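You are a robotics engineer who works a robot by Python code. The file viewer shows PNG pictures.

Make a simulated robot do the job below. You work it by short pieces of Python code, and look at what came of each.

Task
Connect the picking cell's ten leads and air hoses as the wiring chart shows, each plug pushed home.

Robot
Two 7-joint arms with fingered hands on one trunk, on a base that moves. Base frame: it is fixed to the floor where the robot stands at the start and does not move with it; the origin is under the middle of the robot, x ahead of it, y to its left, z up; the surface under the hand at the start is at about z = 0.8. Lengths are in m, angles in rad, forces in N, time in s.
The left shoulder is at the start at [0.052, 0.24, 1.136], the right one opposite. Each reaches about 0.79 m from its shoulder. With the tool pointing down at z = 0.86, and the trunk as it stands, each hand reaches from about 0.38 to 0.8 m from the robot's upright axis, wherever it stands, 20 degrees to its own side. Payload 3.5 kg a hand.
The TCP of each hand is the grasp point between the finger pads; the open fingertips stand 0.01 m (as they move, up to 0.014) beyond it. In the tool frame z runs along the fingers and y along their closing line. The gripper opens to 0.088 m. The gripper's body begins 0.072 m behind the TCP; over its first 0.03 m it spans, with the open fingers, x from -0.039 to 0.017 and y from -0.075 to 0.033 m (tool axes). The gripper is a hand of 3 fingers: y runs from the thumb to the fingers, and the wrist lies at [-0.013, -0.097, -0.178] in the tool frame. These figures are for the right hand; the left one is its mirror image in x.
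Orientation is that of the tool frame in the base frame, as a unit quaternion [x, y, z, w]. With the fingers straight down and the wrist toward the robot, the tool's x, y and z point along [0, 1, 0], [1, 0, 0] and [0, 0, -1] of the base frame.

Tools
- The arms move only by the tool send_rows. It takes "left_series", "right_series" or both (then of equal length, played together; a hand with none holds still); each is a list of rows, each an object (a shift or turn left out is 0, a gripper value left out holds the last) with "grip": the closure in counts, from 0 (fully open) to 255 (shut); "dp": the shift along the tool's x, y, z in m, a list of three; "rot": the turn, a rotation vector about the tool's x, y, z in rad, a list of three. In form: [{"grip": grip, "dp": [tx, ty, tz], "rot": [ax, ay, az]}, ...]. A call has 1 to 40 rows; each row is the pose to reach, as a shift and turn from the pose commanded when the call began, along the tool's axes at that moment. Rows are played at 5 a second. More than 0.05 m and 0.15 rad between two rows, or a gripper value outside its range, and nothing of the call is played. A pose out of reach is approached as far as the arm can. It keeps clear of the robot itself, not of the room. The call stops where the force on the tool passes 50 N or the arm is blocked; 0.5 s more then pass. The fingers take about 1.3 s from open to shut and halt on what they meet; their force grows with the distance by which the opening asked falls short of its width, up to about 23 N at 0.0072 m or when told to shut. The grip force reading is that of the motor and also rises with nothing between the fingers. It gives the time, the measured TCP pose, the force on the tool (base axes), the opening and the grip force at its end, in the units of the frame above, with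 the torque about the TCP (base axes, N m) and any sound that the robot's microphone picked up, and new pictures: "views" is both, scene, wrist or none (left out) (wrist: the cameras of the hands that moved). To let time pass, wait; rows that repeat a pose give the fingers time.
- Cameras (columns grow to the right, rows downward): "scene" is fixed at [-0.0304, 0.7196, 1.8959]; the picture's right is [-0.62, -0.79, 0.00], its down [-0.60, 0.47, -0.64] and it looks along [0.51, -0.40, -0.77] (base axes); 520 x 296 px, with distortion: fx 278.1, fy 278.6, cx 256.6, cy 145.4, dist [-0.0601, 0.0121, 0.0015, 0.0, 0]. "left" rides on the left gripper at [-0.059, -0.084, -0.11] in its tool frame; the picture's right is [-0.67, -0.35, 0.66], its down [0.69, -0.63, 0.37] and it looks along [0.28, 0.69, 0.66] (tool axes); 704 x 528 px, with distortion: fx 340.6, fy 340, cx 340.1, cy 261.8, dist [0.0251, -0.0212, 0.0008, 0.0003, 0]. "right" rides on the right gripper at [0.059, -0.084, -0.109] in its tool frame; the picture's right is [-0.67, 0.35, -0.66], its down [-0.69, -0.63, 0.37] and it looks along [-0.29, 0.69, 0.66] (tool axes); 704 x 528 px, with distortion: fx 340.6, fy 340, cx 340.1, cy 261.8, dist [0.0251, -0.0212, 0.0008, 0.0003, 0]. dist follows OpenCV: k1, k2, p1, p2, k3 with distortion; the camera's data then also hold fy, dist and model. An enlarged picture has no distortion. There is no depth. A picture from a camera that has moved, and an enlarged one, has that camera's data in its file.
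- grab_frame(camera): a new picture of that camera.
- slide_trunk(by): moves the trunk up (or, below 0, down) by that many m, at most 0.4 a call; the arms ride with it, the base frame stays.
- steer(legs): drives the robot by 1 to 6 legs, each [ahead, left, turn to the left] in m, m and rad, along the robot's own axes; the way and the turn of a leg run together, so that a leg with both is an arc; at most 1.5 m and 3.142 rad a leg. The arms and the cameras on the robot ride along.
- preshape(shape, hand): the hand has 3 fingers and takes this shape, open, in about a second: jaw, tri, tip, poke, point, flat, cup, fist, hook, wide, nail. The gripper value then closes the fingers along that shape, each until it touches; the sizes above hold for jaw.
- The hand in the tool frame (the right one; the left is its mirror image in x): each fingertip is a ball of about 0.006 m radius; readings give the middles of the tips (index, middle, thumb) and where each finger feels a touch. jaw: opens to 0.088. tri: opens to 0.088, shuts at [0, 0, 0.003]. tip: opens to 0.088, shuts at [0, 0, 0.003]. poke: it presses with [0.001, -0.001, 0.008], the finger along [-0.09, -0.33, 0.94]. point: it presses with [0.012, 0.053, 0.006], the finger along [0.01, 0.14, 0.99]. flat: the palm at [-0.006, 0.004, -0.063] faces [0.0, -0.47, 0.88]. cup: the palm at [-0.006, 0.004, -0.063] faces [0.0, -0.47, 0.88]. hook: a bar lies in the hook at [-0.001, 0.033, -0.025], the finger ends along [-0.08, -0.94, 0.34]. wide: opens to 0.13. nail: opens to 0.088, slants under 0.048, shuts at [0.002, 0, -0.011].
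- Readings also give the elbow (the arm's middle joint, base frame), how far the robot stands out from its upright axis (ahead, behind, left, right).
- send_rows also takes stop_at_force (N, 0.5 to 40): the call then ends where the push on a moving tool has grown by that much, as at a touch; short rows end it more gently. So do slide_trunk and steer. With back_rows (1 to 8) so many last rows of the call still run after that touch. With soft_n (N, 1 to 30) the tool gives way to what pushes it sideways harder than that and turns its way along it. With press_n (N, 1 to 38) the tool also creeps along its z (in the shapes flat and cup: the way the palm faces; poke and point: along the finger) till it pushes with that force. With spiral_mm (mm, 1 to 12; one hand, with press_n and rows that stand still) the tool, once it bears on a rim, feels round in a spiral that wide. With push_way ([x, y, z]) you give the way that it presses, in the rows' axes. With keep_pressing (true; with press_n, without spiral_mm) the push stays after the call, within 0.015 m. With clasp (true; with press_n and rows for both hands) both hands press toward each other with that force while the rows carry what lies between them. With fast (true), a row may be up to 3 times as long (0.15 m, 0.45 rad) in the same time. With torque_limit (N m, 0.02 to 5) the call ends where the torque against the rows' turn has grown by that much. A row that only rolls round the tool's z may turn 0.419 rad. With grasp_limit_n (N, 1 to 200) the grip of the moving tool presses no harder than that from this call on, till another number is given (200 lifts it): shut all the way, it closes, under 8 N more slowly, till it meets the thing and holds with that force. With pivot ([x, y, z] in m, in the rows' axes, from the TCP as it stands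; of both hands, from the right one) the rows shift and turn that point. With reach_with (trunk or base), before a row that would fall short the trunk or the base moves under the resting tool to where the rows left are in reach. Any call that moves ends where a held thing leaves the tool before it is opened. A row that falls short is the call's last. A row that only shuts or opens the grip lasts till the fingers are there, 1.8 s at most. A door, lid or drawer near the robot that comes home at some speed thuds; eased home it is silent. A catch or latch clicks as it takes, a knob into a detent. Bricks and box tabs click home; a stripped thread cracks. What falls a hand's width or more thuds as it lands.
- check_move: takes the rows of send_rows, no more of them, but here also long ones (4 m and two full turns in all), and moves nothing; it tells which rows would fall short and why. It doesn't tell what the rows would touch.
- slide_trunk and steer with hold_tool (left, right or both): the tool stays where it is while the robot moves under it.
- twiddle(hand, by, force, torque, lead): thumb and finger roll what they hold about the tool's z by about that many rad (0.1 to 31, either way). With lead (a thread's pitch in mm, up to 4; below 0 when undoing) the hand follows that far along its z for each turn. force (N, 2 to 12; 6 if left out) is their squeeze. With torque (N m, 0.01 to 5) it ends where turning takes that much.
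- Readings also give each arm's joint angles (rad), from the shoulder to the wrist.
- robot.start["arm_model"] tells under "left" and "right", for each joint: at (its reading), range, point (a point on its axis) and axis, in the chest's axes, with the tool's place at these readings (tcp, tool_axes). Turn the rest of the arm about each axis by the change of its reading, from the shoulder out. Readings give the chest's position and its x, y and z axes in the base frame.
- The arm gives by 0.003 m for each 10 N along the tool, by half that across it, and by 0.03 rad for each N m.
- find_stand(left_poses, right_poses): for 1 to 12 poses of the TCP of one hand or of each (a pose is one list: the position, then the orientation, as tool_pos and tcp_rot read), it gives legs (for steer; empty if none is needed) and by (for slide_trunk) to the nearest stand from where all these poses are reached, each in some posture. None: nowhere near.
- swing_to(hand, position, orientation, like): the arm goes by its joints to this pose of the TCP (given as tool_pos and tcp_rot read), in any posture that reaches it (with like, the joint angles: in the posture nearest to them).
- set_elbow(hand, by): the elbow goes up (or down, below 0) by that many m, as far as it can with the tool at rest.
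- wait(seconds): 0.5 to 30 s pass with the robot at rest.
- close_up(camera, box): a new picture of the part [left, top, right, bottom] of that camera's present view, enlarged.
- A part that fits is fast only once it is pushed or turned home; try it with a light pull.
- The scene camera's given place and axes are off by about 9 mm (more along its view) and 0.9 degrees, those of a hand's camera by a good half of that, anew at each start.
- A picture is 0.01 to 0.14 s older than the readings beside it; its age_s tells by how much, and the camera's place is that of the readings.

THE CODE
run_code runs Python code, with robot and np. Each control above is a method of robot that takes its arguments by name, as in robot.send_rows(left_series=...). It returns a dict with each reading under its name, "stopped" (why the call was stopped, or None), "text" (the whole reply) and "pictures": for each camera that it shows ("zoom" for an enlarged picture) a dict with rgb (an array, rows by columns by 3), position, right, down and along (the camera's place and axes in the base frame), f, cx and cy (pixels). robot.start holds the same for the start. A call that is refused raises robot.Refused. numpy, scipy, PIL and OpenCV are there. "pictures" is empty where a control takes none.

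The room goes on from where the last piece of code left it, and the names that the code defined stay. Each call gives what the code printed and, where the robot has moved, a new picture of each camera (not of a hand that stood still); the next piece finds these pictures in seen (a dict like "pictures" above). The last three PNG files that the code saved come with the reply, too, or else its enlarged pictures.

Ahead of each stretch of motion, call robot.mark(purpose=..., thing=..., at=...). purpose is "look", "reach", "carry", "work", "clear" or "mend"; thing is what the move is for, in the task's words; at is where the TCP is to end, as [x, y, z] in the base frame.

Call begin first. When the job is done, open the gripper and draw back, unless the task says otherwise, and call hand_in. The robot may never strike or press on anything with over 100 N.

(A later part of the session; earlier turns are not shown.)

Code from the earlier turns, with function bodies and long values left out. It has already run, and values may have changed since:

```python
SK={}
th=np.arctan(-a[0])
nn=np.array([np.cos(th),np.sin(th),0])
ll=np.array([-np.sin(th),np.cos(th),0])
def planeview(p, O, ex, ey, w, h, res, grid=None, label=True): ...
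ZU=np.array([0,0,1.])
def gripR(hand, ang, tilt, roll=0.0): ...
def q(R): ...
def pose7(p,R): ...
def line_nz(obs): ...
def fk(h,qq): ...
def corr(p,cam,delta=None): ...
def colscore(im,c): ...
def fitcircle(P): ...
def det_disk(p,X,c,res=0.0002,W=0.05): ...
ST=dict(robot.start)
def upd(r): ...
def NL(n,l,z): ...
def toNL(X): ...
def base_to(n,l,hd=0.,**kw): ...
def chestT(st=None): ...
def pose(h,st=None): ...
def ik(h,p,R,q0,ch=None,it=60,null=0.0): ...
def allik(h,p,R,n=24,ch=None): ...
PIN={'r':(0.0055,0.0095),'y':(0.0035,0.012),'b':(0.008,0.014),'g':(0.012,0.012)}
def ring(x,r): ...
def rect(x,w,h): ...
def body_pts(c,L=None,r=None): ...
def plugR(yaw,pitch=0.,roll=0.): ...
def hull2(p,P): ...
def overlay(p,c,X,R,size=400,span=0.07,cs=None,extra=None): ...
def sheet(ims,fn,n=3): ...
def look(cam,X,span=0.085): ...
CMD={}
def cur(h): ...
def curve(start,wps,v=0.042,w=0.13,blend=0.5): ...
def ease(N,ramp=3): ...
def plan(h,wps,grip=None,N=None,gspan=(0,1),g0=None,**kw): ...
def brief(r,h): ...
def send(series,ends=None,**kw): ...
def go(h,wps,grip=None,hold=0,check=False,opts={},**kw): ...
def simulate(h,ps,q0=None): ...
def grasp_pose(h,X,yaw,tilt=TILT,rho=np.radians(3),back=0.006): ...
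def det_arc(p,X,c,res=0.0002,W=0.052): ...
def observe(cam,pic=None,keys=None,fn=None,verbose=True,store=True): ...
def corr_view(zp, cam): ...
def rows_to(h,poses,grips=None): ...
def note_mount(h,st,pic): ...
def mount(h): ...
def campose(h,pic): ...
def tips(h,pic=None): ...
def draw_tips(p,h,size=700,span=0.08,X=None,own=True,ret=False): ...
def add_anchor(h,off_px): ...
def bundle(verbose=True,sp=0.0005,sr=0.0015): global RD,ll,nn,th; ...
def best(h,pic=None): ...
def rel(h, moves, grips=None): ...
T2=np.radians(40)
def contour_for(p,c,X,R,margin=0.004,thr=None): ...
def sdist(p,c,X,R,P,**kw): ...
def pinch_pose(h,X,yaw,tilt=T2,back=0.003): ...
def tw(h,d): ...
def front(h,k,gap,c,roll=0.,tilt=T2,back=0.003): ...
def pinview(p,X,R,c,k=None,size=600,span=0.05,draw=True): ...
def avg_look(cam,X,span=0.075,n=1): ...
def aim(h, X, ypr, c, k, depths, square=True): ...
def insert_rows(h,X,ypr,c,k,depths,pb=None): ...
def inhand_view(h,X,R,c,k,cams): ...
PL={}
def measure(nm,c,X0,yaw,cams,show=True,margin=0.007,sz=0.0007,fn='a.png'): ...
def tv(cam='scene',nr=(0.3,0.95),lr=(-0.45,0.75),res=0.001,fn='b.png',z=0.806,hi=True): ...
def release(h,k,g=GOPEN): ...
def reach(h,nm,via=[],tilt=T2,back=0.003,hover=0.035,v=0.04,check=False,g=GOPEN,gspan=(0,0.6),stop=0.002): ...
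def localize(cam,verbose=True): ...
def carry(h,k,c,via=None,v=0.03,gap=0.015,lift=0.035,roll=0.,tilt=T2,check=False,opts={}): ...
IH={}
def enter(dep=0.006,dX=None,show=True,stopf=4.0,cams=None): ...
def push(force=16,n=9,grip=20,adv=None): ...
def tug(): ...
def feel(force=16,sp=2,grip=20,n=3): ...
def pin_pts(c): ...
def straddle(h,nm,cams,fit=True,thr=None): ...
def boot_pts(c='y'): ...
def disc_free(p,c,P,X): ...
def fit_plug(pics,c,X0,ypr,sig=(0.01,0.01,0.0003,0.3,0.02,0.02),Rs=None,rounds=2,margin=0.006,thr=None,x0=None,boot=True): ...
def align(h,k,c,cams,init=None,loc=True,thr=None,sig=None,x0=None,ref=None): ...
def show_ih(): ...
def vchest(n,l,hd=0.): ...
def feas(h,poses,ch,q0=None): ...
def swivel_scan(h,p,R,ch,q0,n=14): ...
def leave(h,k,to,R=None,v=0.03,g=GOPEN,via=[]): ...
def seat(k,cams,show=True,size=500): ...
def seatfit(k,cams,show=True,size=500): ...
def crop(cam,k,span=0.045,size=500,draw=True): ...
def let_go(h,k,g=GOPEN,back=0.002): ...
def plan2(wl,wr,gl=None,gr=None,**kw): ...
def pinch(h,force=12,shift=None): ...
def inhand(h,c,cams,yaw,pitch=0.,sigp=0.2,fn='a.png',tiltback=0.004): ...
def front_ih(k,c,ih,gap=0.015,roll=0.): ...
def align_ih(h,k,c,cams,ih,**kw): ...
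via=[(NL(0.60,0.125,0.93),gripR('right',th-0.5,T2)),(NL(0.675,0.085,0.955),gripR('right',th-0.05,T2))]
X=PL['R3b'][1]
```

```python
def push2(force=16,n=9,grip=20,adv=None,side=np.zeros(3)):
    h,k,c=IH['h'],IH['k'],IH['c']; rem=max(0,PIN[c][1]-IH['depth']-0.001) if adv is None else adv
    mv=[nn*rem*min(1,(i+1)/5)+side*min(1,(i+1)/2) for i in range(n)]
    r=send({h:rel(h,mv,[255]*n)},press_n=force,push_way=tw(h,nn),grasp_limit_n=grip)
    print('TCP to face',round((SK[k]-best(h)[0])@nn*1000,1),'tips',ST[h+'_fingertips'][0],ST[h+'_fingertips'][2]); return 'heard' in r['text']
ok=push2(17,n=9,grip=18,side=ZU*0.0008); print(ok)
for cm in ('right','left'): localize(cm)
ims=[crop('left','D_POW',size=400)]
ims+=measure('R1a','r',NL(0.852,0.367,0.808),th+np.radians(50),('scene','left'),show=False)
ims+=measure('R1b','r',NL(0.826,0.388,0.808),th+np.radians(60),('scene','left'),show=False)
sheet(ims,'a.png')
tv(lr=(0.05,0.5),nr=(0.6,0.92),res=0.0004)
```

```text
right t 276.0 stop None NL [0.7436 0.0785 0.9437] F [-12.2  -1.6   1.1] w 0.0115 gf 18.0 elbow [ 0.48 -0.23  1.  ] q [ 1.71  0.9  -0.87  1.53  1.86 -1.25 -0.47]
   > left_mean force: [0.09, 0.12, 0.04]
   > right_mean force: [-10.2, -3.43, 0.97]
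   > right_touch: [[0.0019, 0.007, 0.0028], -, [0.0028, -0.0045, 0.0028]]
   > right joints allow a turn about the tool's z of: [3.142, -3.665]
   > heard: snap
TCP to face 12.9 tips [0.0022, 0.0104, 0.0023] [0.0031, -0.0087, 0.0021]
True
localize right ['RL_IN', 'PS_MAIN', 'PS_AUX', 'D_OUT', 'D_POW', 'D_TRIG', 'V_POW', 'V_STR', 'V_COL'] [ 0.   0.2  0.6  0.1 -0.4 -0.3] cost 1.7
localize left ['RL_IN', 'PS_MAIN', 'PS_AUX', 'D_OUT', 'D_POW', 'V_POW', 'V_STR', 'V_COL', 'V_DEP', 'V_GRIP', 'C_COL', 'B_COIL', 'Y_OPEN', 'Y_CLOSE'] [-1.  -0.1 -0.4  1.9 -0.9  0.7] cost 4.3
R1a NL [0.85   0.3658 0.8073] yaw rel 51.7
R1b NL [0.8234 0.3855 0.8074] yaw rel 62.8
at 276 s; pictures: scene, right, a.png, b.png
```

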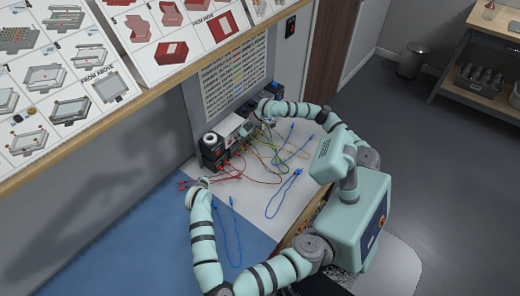

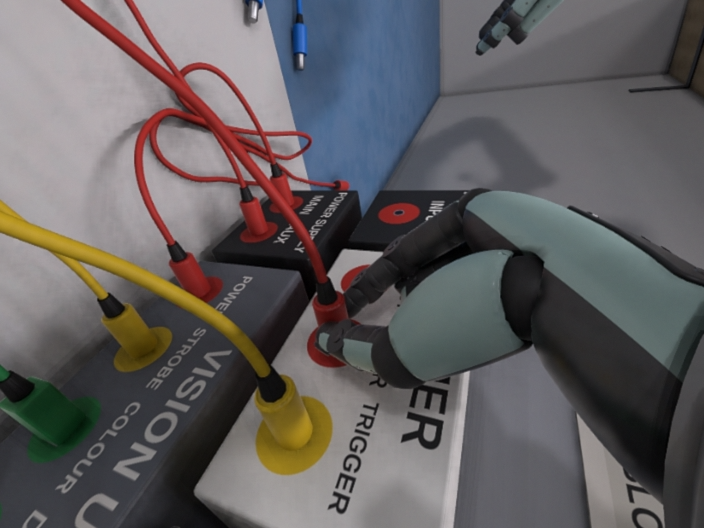

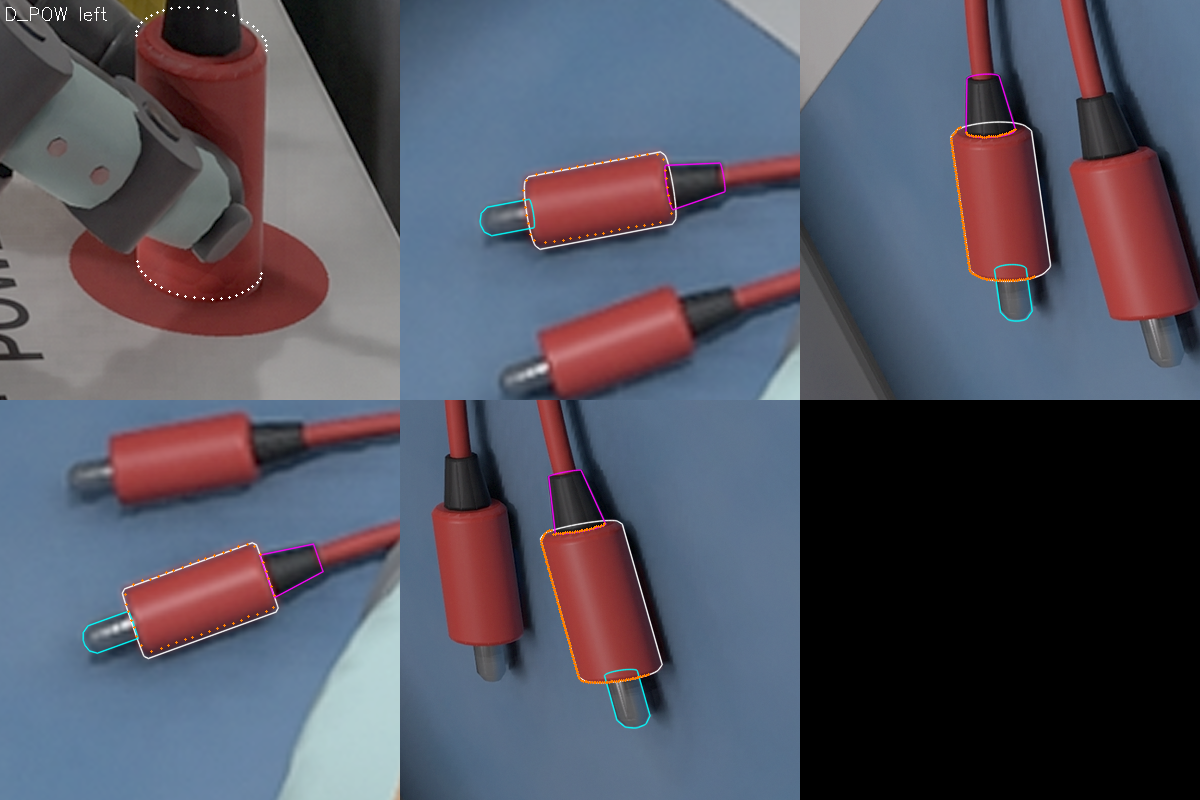

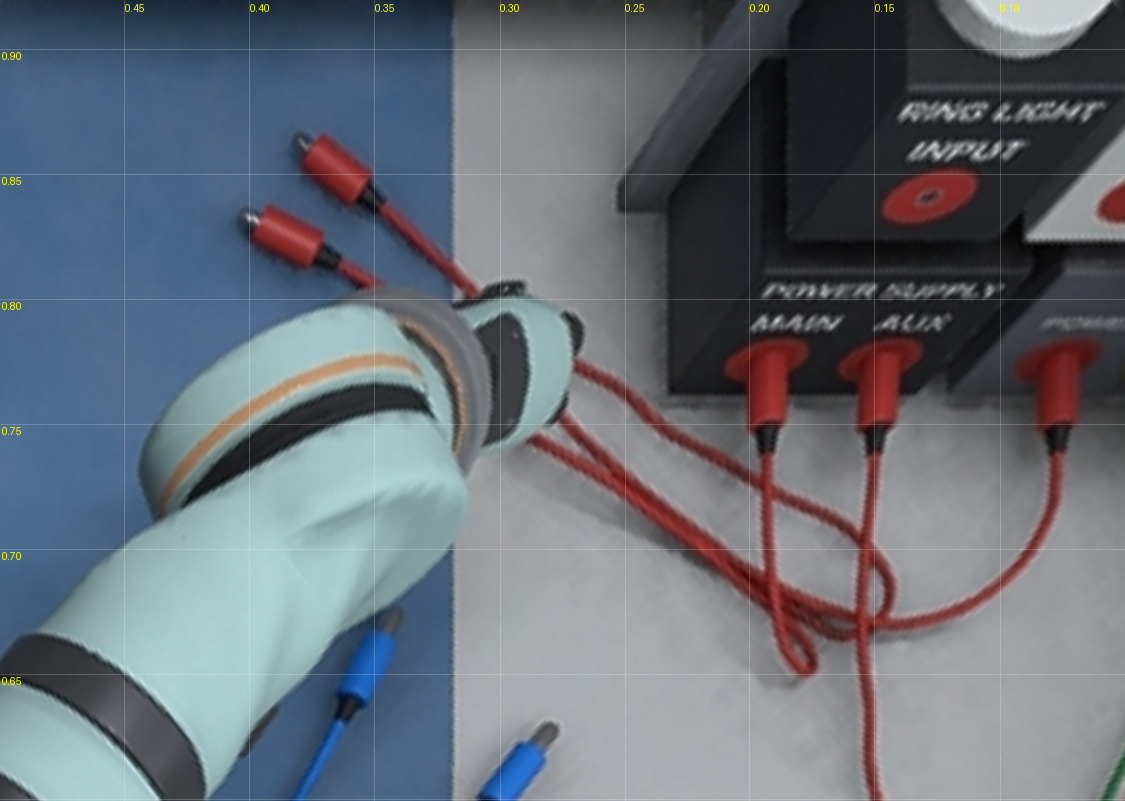

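```python
def campix(h,p,R,Xs):
    s=1 if h=='right' else -1
    c=p+R@np.array([0.059*s,-0.084,-0.109]); ri=R@np.array([-0.67,0.35*s,-0.66*s]); dn=R@np.array([-0.69*s,-0.63,0.37]); al=R@np.array([-0.29*s,0.69,0.66])
    out=[]
    for X in Xs:
        d=X-c; out.append((int(340+340*(d@ri)/(d@al)),int(262+340*(d@dn)/(d@al))))
    return out,np.round(toNL(c),3)
for (n_,l_,z_,hd) in [(0.66,-0.2,1.03,-12),(0.66,-0.2,1.03,-20),(0.68,-0.2,1.05,-15),(0.66,-0.15,1.05,-20)]:
    print((n_,l_,z_,hd),campix('right',NL(n_,l_,z_),gripR('right',th+np.radians(hd),T2),[SK['D_OUT']-nn*0.03,SK['D_OUT'],SK['RL_IN']-nn*0.03,SK['RL_IN'],NL(0.84,0.375,0.808)]))
for nm in ('R1a','R1b'):
    reach('left',nm,via=[],back=0.004,stop=0.005,hover=0.045,g=191,check=True)
ims=measure('B3a','b',NL(0.655,-0.268,0.808),th+np.radians(-70),('scene',),show=False)
ims+=measure('B3b','b',NL(0.527,-0.252,0.808),th+np.radians(-90),('scene',),show=False)
ims+=measure('B2a','b',NL(0.469,-0.02,0.808),th+np.radians(-92),('scene',),show=False,margin=0.003)
ims+=measure('B2b','b',NL(0.454,-0.028,0.808),th+np.radians(-89),('scene',),show=False,margin=0.003)
sheet(ims,'a.png',4)
ch=vchest(0.078,0.127)
for nm in ('B3a','B3b','B2a','B2b'):
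    c,X,yaw=PL[nm]; p,R=pinch_pose('right',X,yaw)
    print(nm,[ (b,feas('right',[(p,R)],vchest(*b),q0=[2.2,0.4,-1.7,2.0,1.9,-2.2,2.3])) for b in [(0.078,0.127),(0.0,0.127),(0.078,-0.05),(0.0,-0.05)]])
```

```text
(0.66, -0.2, 1.03, -12) ([(362, 96), (364, 120), (379, 66), (380, 90), (342, 87)], array([ 0.53 , -0.258,  1.076]))
(0.66, -0.2, 1.03, -20) ([(359, 52), (363, 78), (376, 14), (379, 41), (338, 36)], array([ 0.523, -0.24 ,  1.076]))
(0.68, -0.2, 1.05, -15) ([(342, 62), (346, 89), (361, 31), (364, 57), (329, 58)], array([ 0.547, -0.251,  1.096]))
(0.66, -0.15, 1.05, -20) ([(328, 81), (334, 106), (348, 39), (353, 65), (319, 53)], array([ 0.523, -0.19 ,  1.096]))
9 every row is in reach
left fingertips at the last pose, as now bent (base frame): [[0.751, 0.552, 0.812], [0.724, 0.54, 0.849], [0.719, 0.567, 0.812]]
(array([ 1.7252,  0.9791, -1.3982,  1.3378,  1.0768, -0.9904,  0.4668]), np.float64(9.486190271523256e-05), array([0.4772, 0.5079, 1.0038]))
10 every row is in reach
left fingertips at the last pose, as now bent (base frame): [[0.722, 0.568, 0.812], [0.697, 0.551, 0.849], [0.688, 0.576, 0.812]]
(array([ 1.7335,  1.017 , -1.4204,  1.4501,  1.0624, -1.2214,  0.7702]), np.float64(0.00010157983075530812), array([0.4721, 0.5167, 1.0091]))
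B3a NL [ 0.6506 -0.2612  0.8079] yaw rel -69.1
B3b NL [ 0.5254 -0.2517  0.808 ] yaw rel -90.1
B2a NL [ 0.4682 -0.0165  0.808 ] yaw rel -96.3
B2b NL [ 0.4535 -0.0237  0.8079] yaw rel -89.3
B3a [((0.078, 0.127), [([1.77, 1.66, -1.68, 2.17, 0.92, -1.23, 1.09], [0.33, -0.38, 1.07])]), ((0.0, 0.127), [([1.75, 1.47, -1.61, 1.84, 0.98, -1.13, 0.93], [0.3, -0.35, 1.05])]), ((0.078, -0.05), [([1.85, 1.14, -1.6, 2.17, 1.25, -1.85, 1.57], [0.45, -0.46, 1.04])]), ((0.0, -0.05), [([1.8, 1.05, -1.51, 1.85, 1.16, -1.65, 1.3], [0.39, -0.44, 1.02])])]
B3b [((0.078, 0.127), [([0.55, 1.28, -0.22, 2.51, 1.4, -2.49, 1.58], [0.29, -0.39, 0.9])]), ((0.0, 0.127), [([1.88, 1.56, -1.77, 2.27, 1.23, -1.79, 1.64], [0.28, -0.36, 1.07])]), ((0.078, -0.05), [([2.23, 0.9, -1.96, 2.42, 1.89, -2.24, 2.55], [0.48, -0.38, 1.12])]), ((0.0, -0.05), [([2.08, 0.95, -1.82, 2.15, 1.73, -2.18, 2.21], [0.4, -0.4, 1.08])])]
B2a [((0.078, 0.127), [([2.39, 0.56, -1.95, 2.37, 2.21, -2.16, 2.84], [0.48, -0.09, 1.15])]), ((0.0, 0.127), [([2.26, 0.68, -1.91, 2.16, 2.07, -2.23, 2.58], [0.41, -0.13, 1.12])]), ((0.078, -0.05), [([2.46, 0.07, -1.8, 1.74, 2.46, -2.21, 2.68], [0.45, -0.12, 1.12])]), ((0.0, -0.05), [([2.33, 0.14, -1.81, 1.55, 2.3, -2.26, 2.48], [0.39, -0.15, 1.1])])]
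B2b [((0.078, 0.127), [([2.4, 0.56, -1.95, 2.49, 2.14, -2.17, 2.87], [0.48, -0.09, 1.15])]), ((0.0, 0.127), [([2.25, 0.72, -1.91, 2.29, 1.99, -2.24, 2.57], [0.41, -0.15, 1.12])]), ((0.078, -0.05), [([2.46, 0.09, -1.77, 1.87, 2.39, -2.21, 2.7], [0.45, -0.13, 1.13])]), ((0.0, -0.05), [([2.33, 0.18, -1.79, 1.71, 2.23, -2.24, 2.49], [0.4, -0.16, 1.1])])]
at 276 s; pictures: scene, a.png
```

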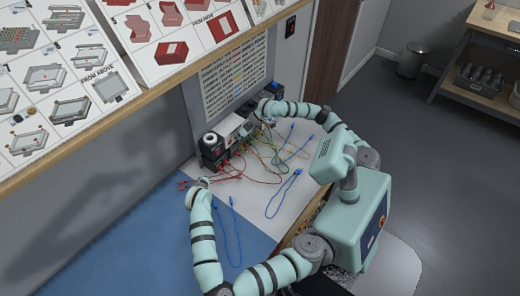

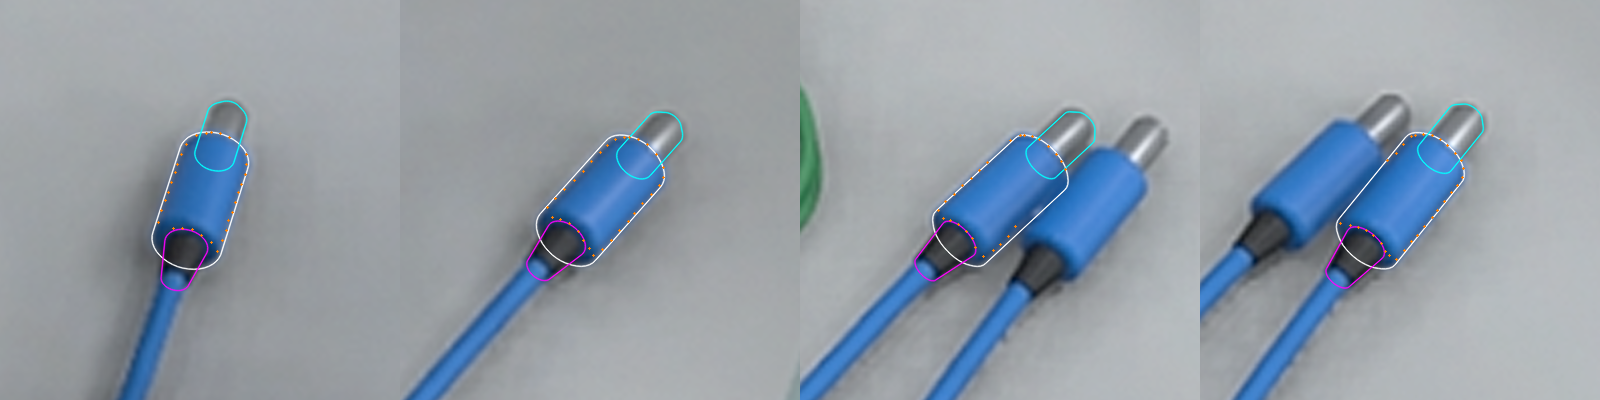

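```python
let_go('right','D_POW')
c,X,yaw=PL['R1a']; pg,Rg=pinch_pose('left',X,yaw,T2,0.004)
CMD['left']=best('left'); CMD['right']=best('right')
wl=[(pg+ZU*0.05,Rg),(pg+ZU*0.005,Rg)]
wr=[(NL(0.69,0.04,1.01),gripR('right',th-0.05,T2)),(NL(0.66,-0.19,1.04),gripR('right',th+np.radians(-14),T2))]
ser,ends,psl,psr=plan2(wl,wr,gl=191,gr=191,v=0.04)
print(len(ser['left']),robot.check_move(left_series=ser['left'],right_series=ser['right'])['text'])
robot.mark(purpose='reach',thing='red lead plug',at=[float(v) for v in pg])
r=send(ser,ends)
sh=straddle('left','R1a',('left','scene','right')); print(toNL(sh)*1000)
localize('right'); sheet([crop('right','D_POW'),crop('scene','D_POW'),crop('right','D_OUT')],'c.png')
```

```text
right t 278.2 stop None NL [0.7317 0.0768 0.9649] F [-0.2 -0.8  0.6] w 0.0233 gf 0.0 elbow [ 0.48 -0.24  1.02] q [ 1.75  0.93 -0.87  1.59  1.89 -1.28 -0.41]
   > right joints allow a turn about the tool's z of: [2.967, -3.665]
10 every row is in reach
left fingertips at the last pose, as now bent (base frame): [[0.75, 0.552, 0.813], [0.723, 0.54, 0.85], [0.718, 0.566, 0.813]]
right fingertips at the last pose, as now bent (base frame): [[0.69, -0.006, 1.038], [0.668, -0.026, 1.075], [0.689, -0.041, 1.039]]
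left t 281.4 stop None NL [0.8473 0.3609 0.8133] F [0.  0.4 0. ] w 0.0211 gf 0.0 elbow [0.48 0.51 1.  ] q [ 1.72  0.99 -1.37  1.37  1.07 -1.03  0.48]
   > left joints allow a turn about the tool's z of: [1.047, -2.094]
   > right joints allow a turn about the tool's z of: [2.269, -3.84]
   err [-0.2 -1.8 -1.2] [ 5.6 -2.5  0.7]
right t 281.4 stop None NL [ 0.6626 -0.1905  1.0404] F [ 0.9 -0.3  0.9] w 0.0233 gf 0.1 elbow [ 0.3  -0.38  1.07] q [ 1.43  1.74 -0.57  1.82  2.28 -1.23 -0.63]
   > left joints allow a turn about the tool's z of: [1.047, -2.094]
   > right joints allow a turn about the tool's z of: [2.269, -3.84]
   err [ 2.6 -0.5  0.4] [ 3.   4.1 -2.1]
refit [0.8503 0.365  0.8073] 48.9
tips vs plug [[-1.1, -17.7, 4.6], [-3.2, 16.7, 5.0]] hand yaw 51.8
[0.4028 1.1993 0.    ]
localize right ['RL_IN', 'PS_MAIN', 'PS_AUX', 'D_OUT', 'D_POW', 'D_TRIG', 'V_POW', 'V_STR', 'V_COL', 'V_DEP', 'V_GRIP', 'C_DEP', 'C_COL', 'B_COIL', 'B_FEED', 'B_PUSH', 'B_PULL', 'Y_OPEN', 'Y_CLOSE', 'R_OUT'] [-1.2  0.8  0.  -0.4 -1.1  0.9] cost 7.7
at 281 s; pictures: scene, right, left, a.png, c.png
```

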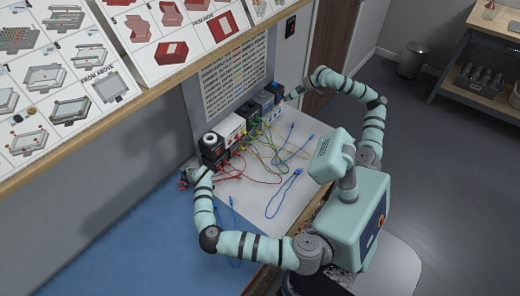

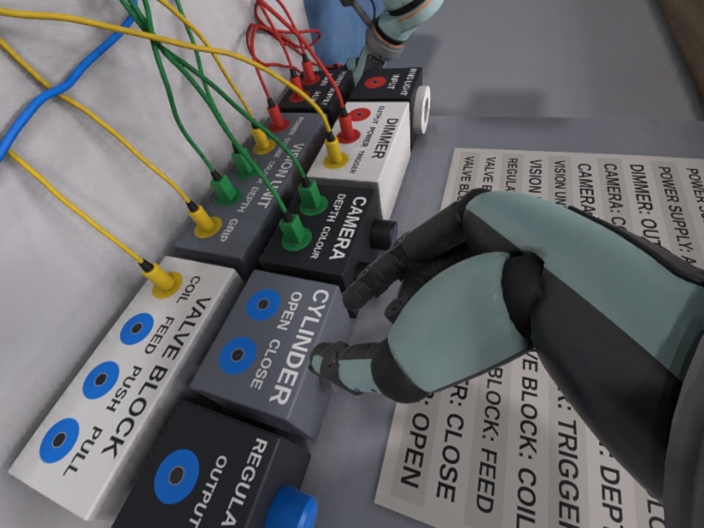

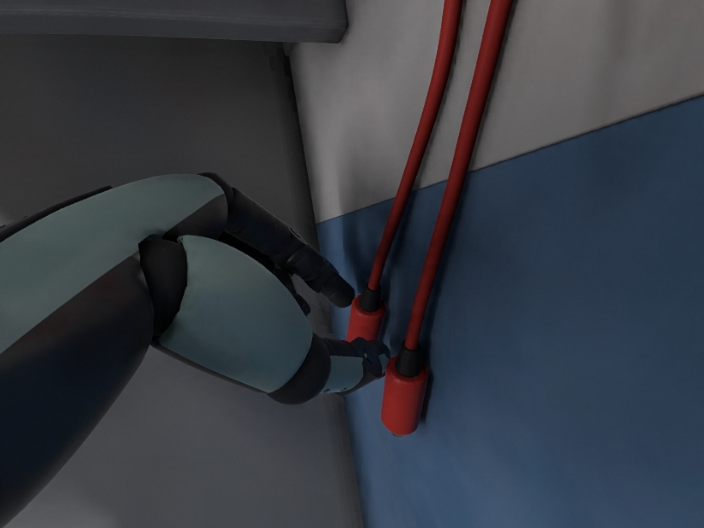

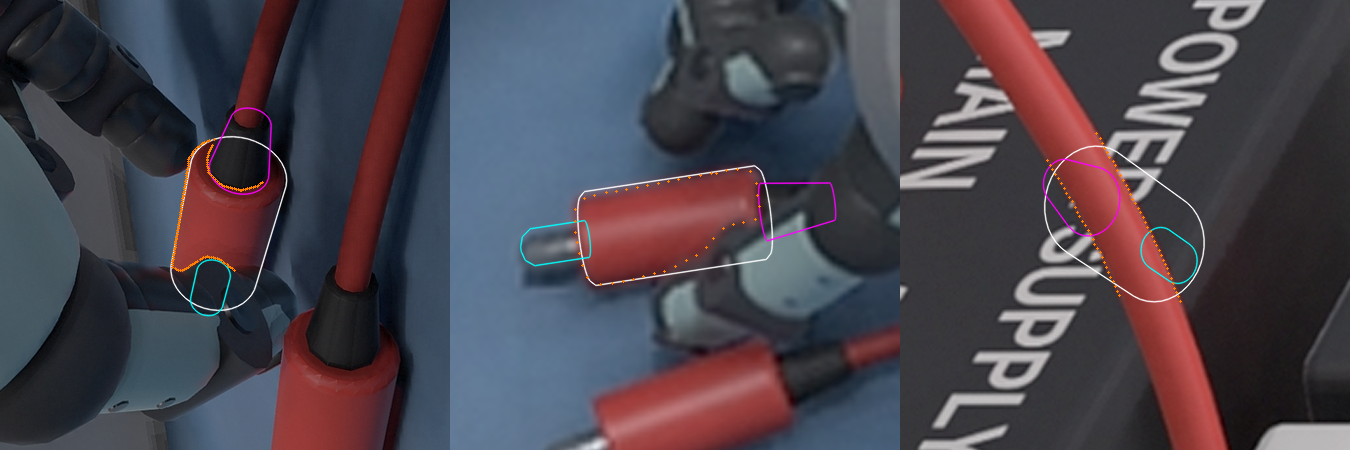

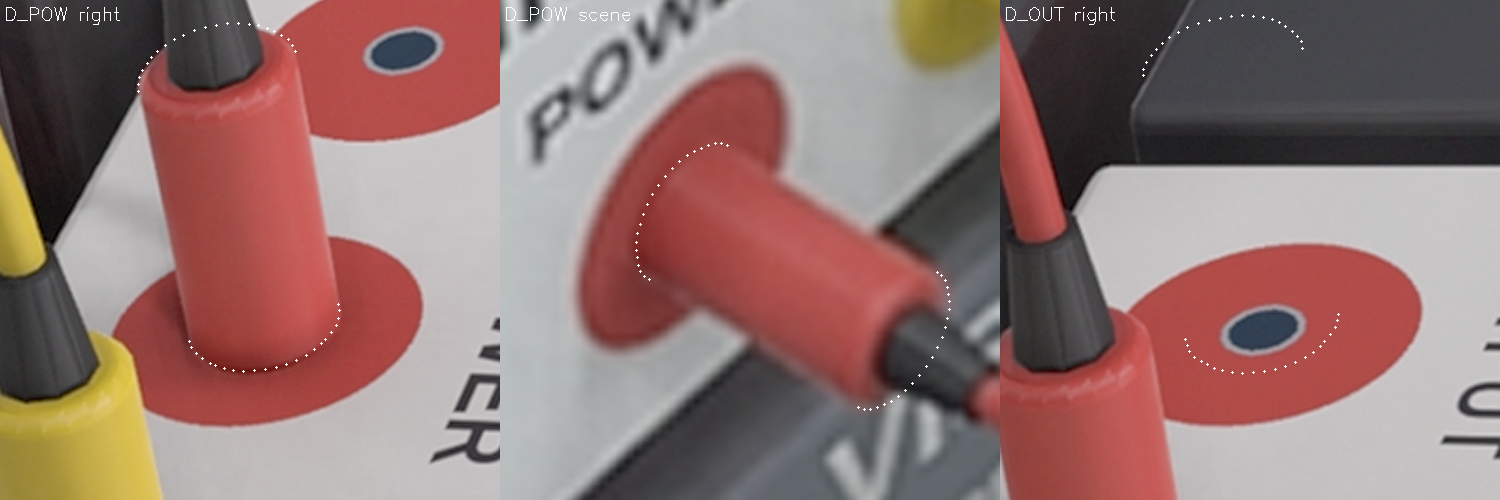

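```python
robot.mark(purpose='reach',thing='red lead plug',at=[float(v) for v in NL(0.8475,0.3625,0.81)])
r=pinch('left',shift=ll*0.0013)
via=[(NL(0.76,0.335,0.92),gripR('left',th+0.55,T2)),(NL(0.68,0.24,0.965),gripR('left',th+0.2,T2)),(NL(0.68,0.14,0.955),gripR('left',th,T2))]
carry('left','D_OUT','r',via=via,check=True)
X=PL['R1a'][1]
sheet([overlay(corr_view(look(cm,X,0.08),cm),'r',X,plugR(PL['R1a'][2]),450,0.07) for cm in ('left','scene')],'a.png')
tv(lr=(0.05,0.5),nr=(0.6,0.92),res=0.0004)
```

```text
left t 283.5 stop None NL [0.8472 0.3617 0.8092] F [ 1.  -1.6  2.4] w 0.0135 gf 12.2 elbow [0.48 0.51 1.  ] q [ 1.71  0.98 -1.37  1.36  1.06 -1.02  0.48]
   > left_mean force: [0.38, -0.04, 1.47]
   > left_touch: [[-0.001, 0.0091, 0.0046], -, [0.0001, -0.0071, 0.0016]]
   > right_mean force: [0.14, -0.09, -0.06]
   > left joints allow a turn about the tool's z of: [1.047, -2.094]
tips [[-0.0006, 0.0116, 0.0027], [0.0071, -0.0029, -0.0443], [-0.0005, -0.0106, 0.0026]]
16 rows; every row is in reach
left fingertips at the last pose, as now bent (base frame): [[0.669, 0.283, 0.936], [0.641, 0.291, 0.977], [0.663, 0.304, 0.937]]
(array([ 1.9415,  0.9313, -1.2515,  1.716 ,  1.5988, -0.9293, -0.1882]), np.float64(0.00010648034429743209), array([0.4883, 0.4781, 1.0589]))
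at 284 s; pictures: scene, left, a.png, b.png
```

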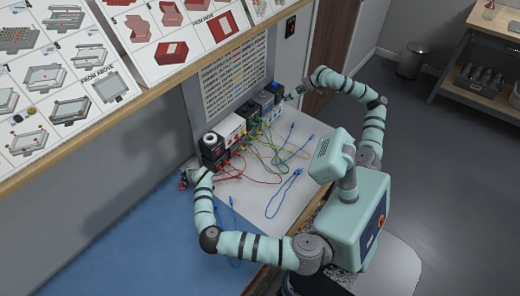

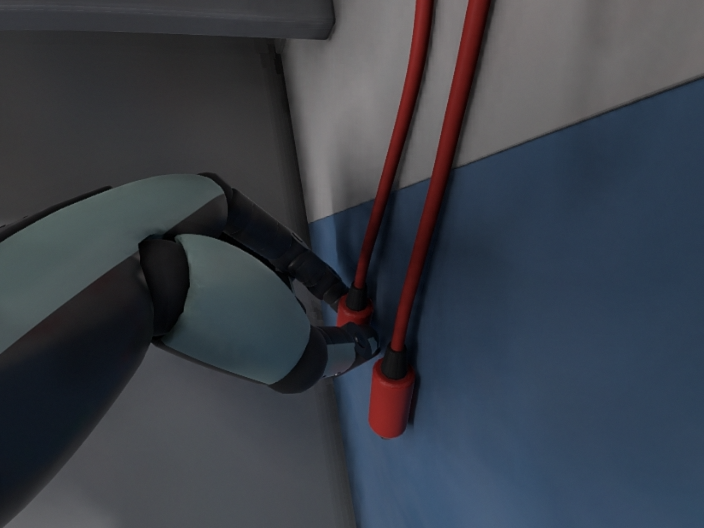

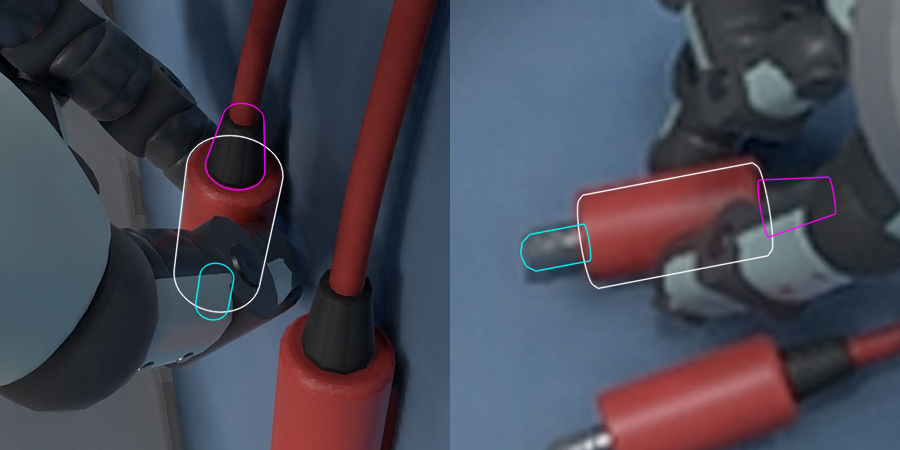

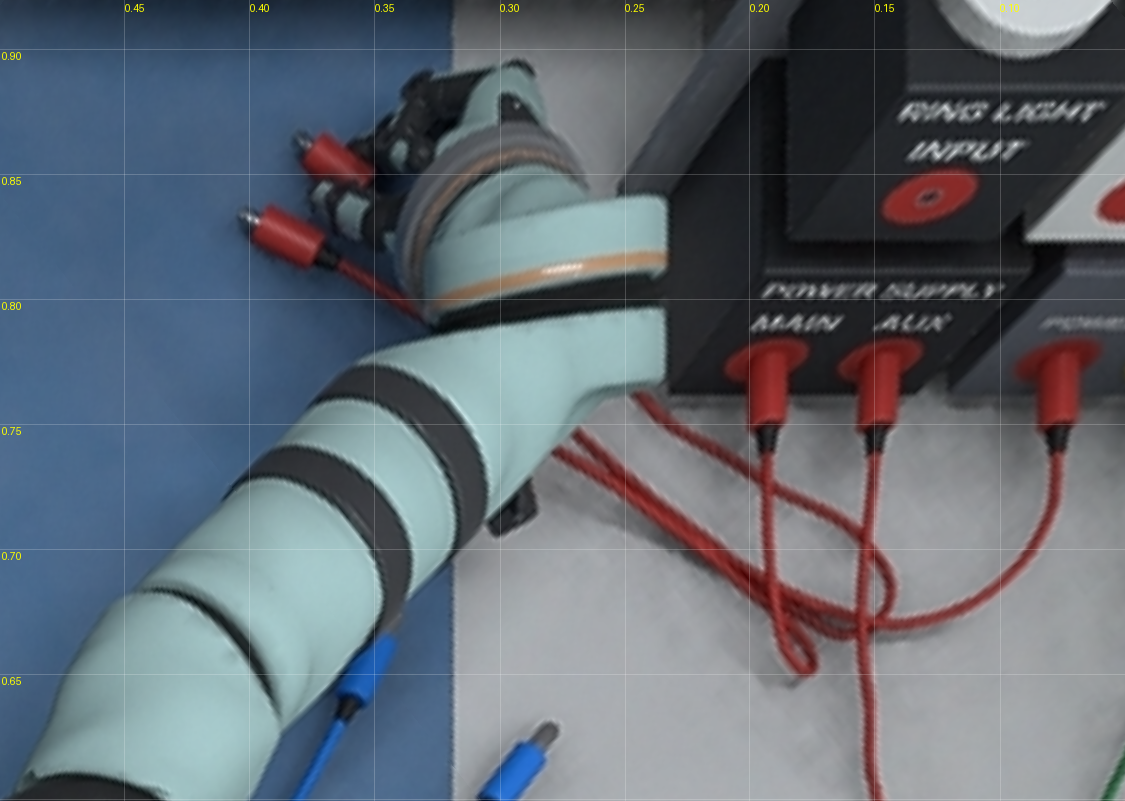

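```python
r=carry('left','D_OUT','r',via=via,lift=0.05)
tv(lr=(-0.42,0.55),nr=(0.33,0.95))
align('left','D_OUT','r',('left','right'),sig=(0.003,0.002,0.002,0.05,0.15,0.01))
```

```text
left t 287.2 stop None NL [0.7165 0.1217 0.9393] F [ 0.2 -0.6  0. ] w 0.0114 gf 5.4 elbow [0.49 0.48 1.06] q [ 1.94  0.93 -1.24  1.72  1.6  -0.95 -0.17]
   > left_touch: [[0.0002, 0.0086, 0.003], -, [-0.0011, -0.0055, 0.0031]]
   > left joints allow a turn about the tool's z of: [3.84, -2.793]
   err [ 0.3 -1.1  0.9] [-0.7  3.1  2.1]
localize left ['PS_MAIN', 'PS_AUX', 'D_OUT', 'V_POW', 'V_STR', 'V_DEP', 'V_GRIP', 'C_DEP', 'C_COL', 'B_COIL', 'B_FEED', 'B_PUSH', 'B_PULL', 'Y_OPEN', 'Y_CLOSE', 'R_OUT'] [-0.6 -0.6  0.5  1.6 -0.6 -0.4] cost 6.1
localize right ['PS_MAIN', 'PS_AUX', 'D_OUT', 'D_POW', 'D_TRIG', 'V_POW', 'V_STR', 'V_COL', 'V_DEP', 'V_GRIP', 'C_DEP', 'C_COL', 'B_COIL', 'B_FEED', 'B_PUSH', 'B_PULL', 'Y_OPEN', 'Y_CLOSE', 'R_OUT'] [-0.9  0.6 -0.5 -0.3 -1.3  1.1] cost 7.1
in hand: centre-TCP [ 3.5 -0.7 -1.9] ypr [-0.7  2.9  0. ] tip-socket [-14.6  -1.   -0.1]
at 287 s; pictures: scene, left, b.png, a.png
```

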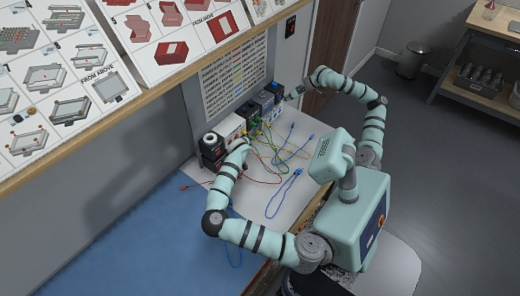

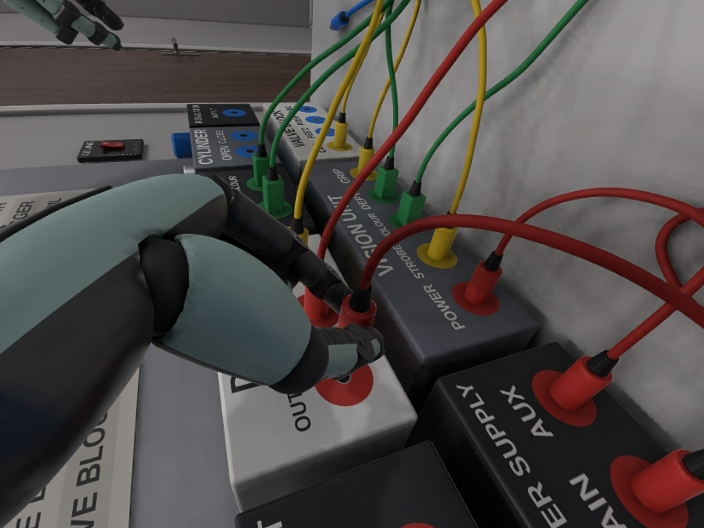

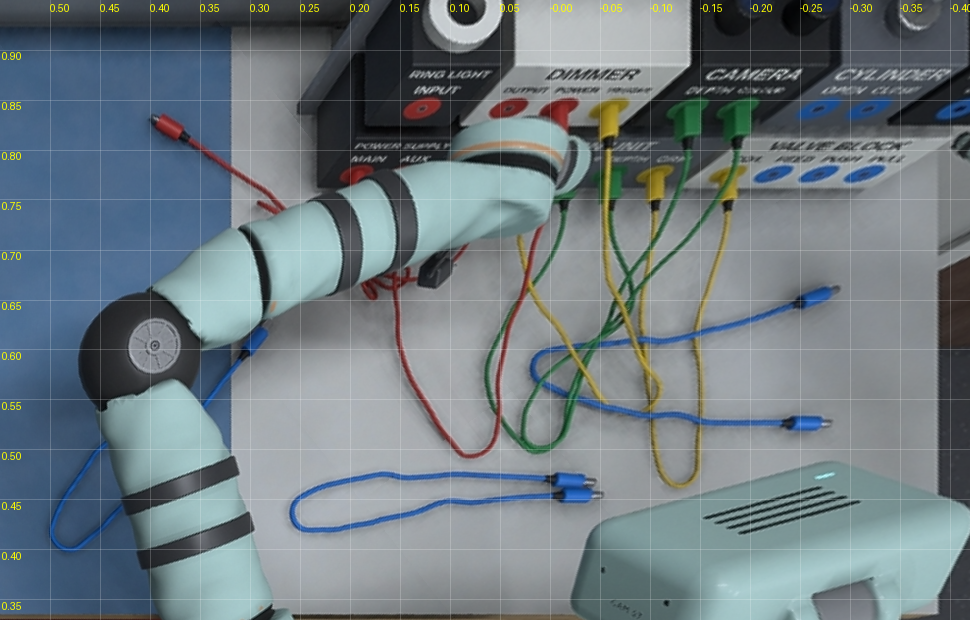

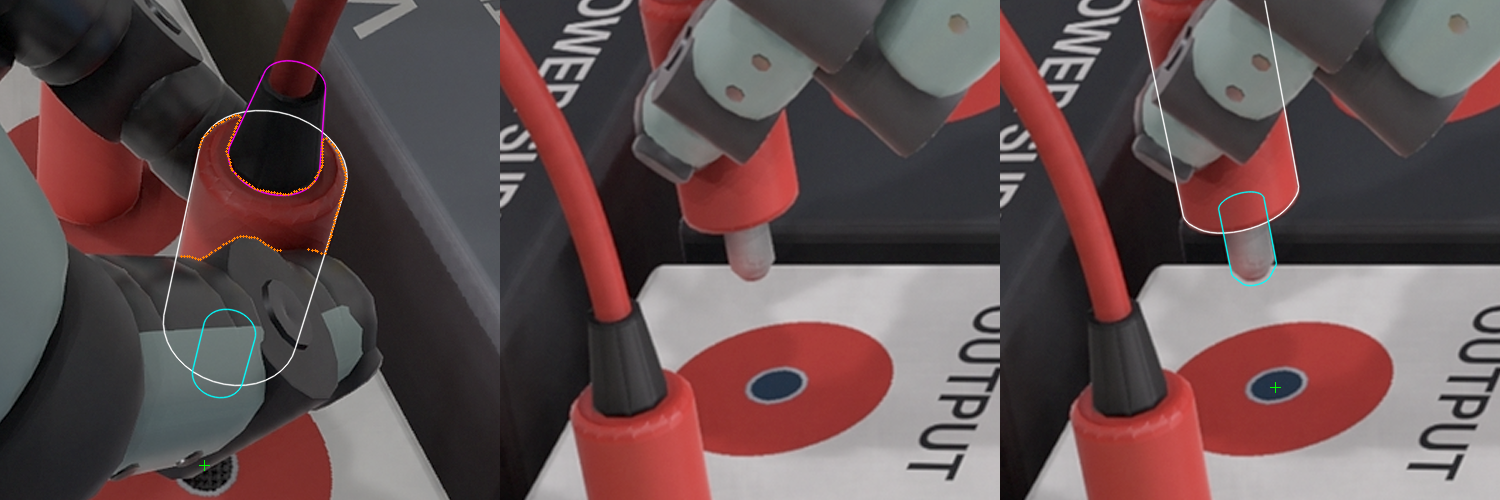

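```python
r=enter(dep=0.006,cams=['left','right'])
```

```text
left t 290.1 stop stopped in row 9 (left hand): the force on the tool changed by as much as was asked; the commanded pose now lies on the row's line, as far along as the tool got NL [0.7346 0.1229 0.9395] F [-3.3  1.1 -0.9] w 0.0121 gf 11.7 elbow [0.49 0.47 1.06] q [ 1.95  0.88 -1.23  1.59  1.71 -0.97 -0.27]
   > left_touch: [[-0.0018, 0.0077, 0.0025], -, [-0.0014, -0.0051, 0.0016]]
   > left joints allow a turn about the tool's z of: [3.84, -2.793]
   > stopped in row 9 (left hand): the force on the tool changed by as much as was asked; the commanded pose now lies on the row's line, as far along as the tool got
tip now [ 3.2 -0.4 -1.3] tips [-0.0012, 0.0092, 0.0025] [-0.0004, -0.0094, 0.0022]
at 290 s; pictures: scene, left, a.png
```

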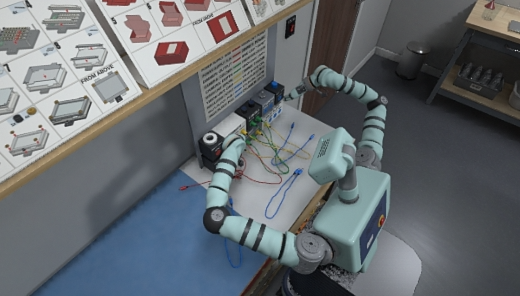

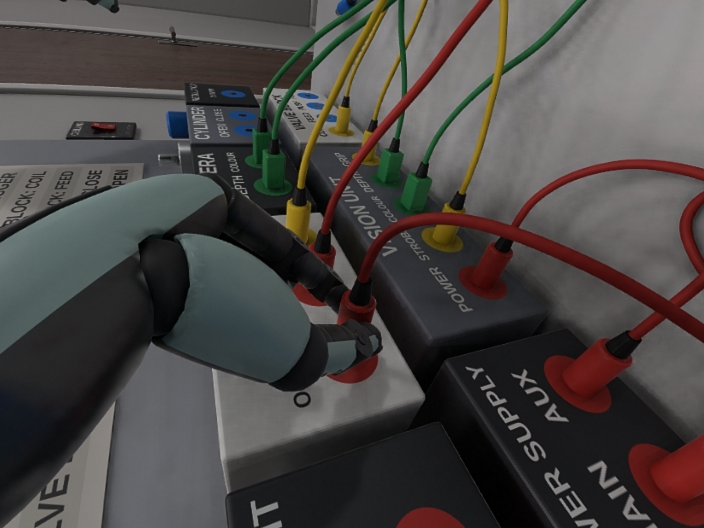

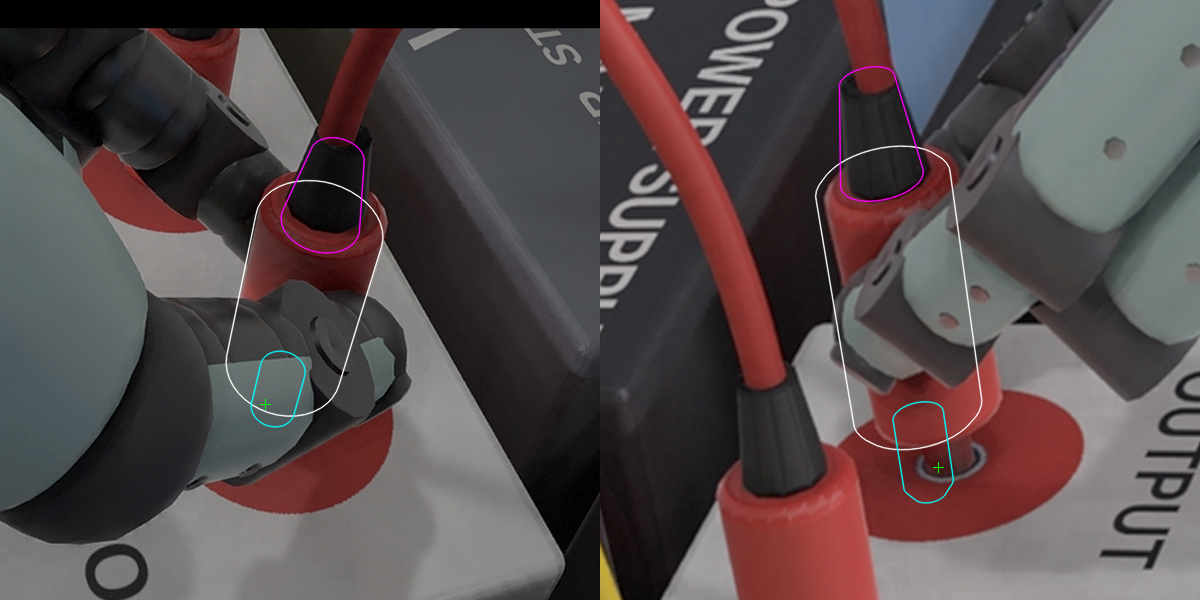

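```python
ok=push2(17,n=9,grip=18,side=ZU*0.0004); print(ok)
localize('right')
ims=[crop('right','D_OUT',size=400)]
ims+=measure('R1b','r',NL(0.823,0.383,0.808),th+np.radians(60),('scene',),show=False)
sheet(ims,'a.png')
```

```text
left t 292.2 stop None NL [0.7398 0.1215 0.9427] F [-16.9   2.9   0.2] w 0.0113 gf 18.2 elbow [0.49 0.46 1.06] q [ 1.94  0.86 -1.22  1.54  1.74 -0.98 -0.32]
   > left_mean force: [-15.31, -2.72, 0.26]
   > left_touch: [[-0.0006, 0.0088, 0.0022], -, [-0.0034, -0.0054, 0.0021]]
   > right_mean force: [0.16, 0.42, 0.07]
   > left joints allow a turn about the tool's z of: [3.665, -2.967]
TCP to face 16.6 tips [-0.0012, 0.0092, 0.0025] [-0.0039, -0.0079, 0.0016]
False
localize right ['PS_MAIN', 'PS_AUX', 'D_OUT', 'D_POW', 'D_TRIG', 'V_POW', 'V_STR', 'V_COL', 'V_DEP', 'V_GRIP', 'C_DEP', 'C_COL', 'B_COIL', 'B_FEED', 'B_PUSH', 'B_PULL', 'Y_OPEN', 'Y_CLOSE', 'R_OUT'] [ 0.3 -0.5  0.5 -0.4 -1.1  0.6] cost 5.6
R1b NL [0.8211 0.3811 0.808 ] yaw rel 60.0
at 292 s; pictures: scene, left, a.png
```

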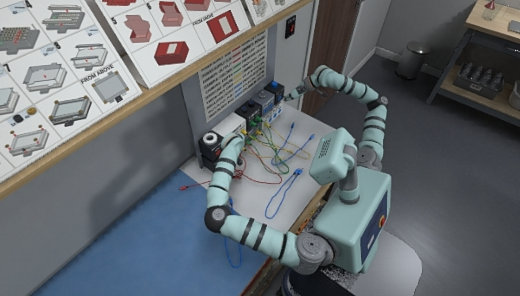

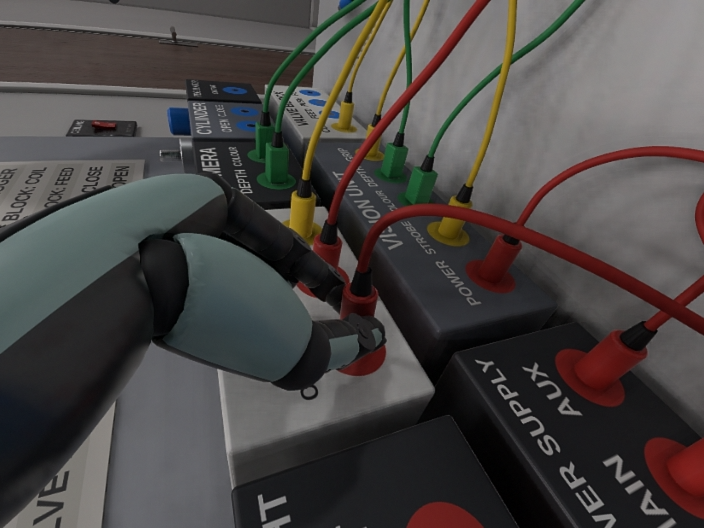

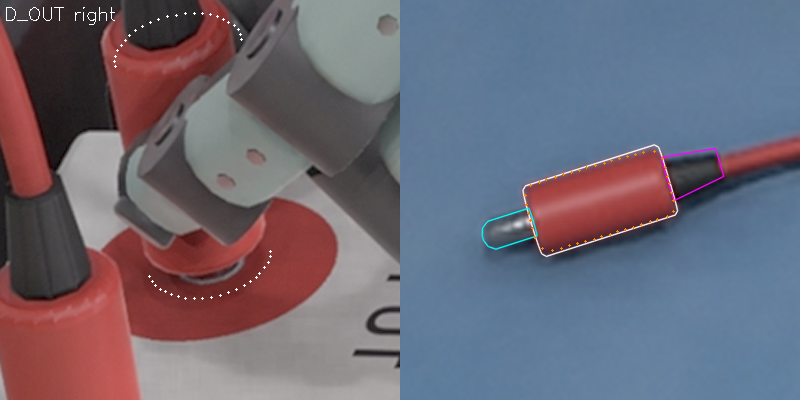

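```python
ok=push2(22,n=7,grip=23,adv=0.001); print(ok)
localize('right'); localize('left')
sheet([crop('right','D_OUT'),crop('left','D_OUT')],'a.png')
```

```text
left t 293.7 stop None NL [0.7495 0.1218 0.9426] F [-16.3   0.5  -0.4] w 0.0093 gf 22.7 elbow [0.5  0.46 1.05] q [ 1.94  0.85 -1.21  1.5   1.76 -0.98 -0.36]
   > left_mean force: [-13.28, -2.56, -0.91]
   > left_touch: [[-0.0007, 0.0079, 0.0032], -, [-0.0058, -0.0046, 0.0015]]
   > right_mean force: [-0.36, -0.06, 0.39]
   > left joints allow a turn about the tool's z of: [1.571, -2.967]
TCP to face 8.2 tips [-0.0006, 0.007, 0.0026] [-0.0063, -0.0048, 0.001]
False
localize right ['PS_MAIN', 'PS_AUX', 'D_OUT', 'D_POW', 'D_TRIG', 'V_POW', 'V_STR', 'V_COL', 'V_DEP', 'V_GRIP', 'C_DEP', 'C_COL', 'B_COIL', 'B_FEED', 'B_PUSH', 'B_PULL', 'Y_OPEN', 'Y_CLOSE', 'R_OUT'] [ 0.4 -0.5  0.6 -0.5 -1.   0.4] cost 5.9
localize left ['PS_AUX', 'D_OUT', 'D_TRIG', 'V_POW', 'V_STR', 'V_COL', 'V_DEP', 'V_GRIP', 'C_DEP', 'C_COL', 'B_COIL', 'Y_OPEN', 'Y_CLOSE'] [ 1.4  0.2  0.4 -0.3 -0.4 -0.6] cost 6.2
at 294 s; pictures: scene, left, a.png
```

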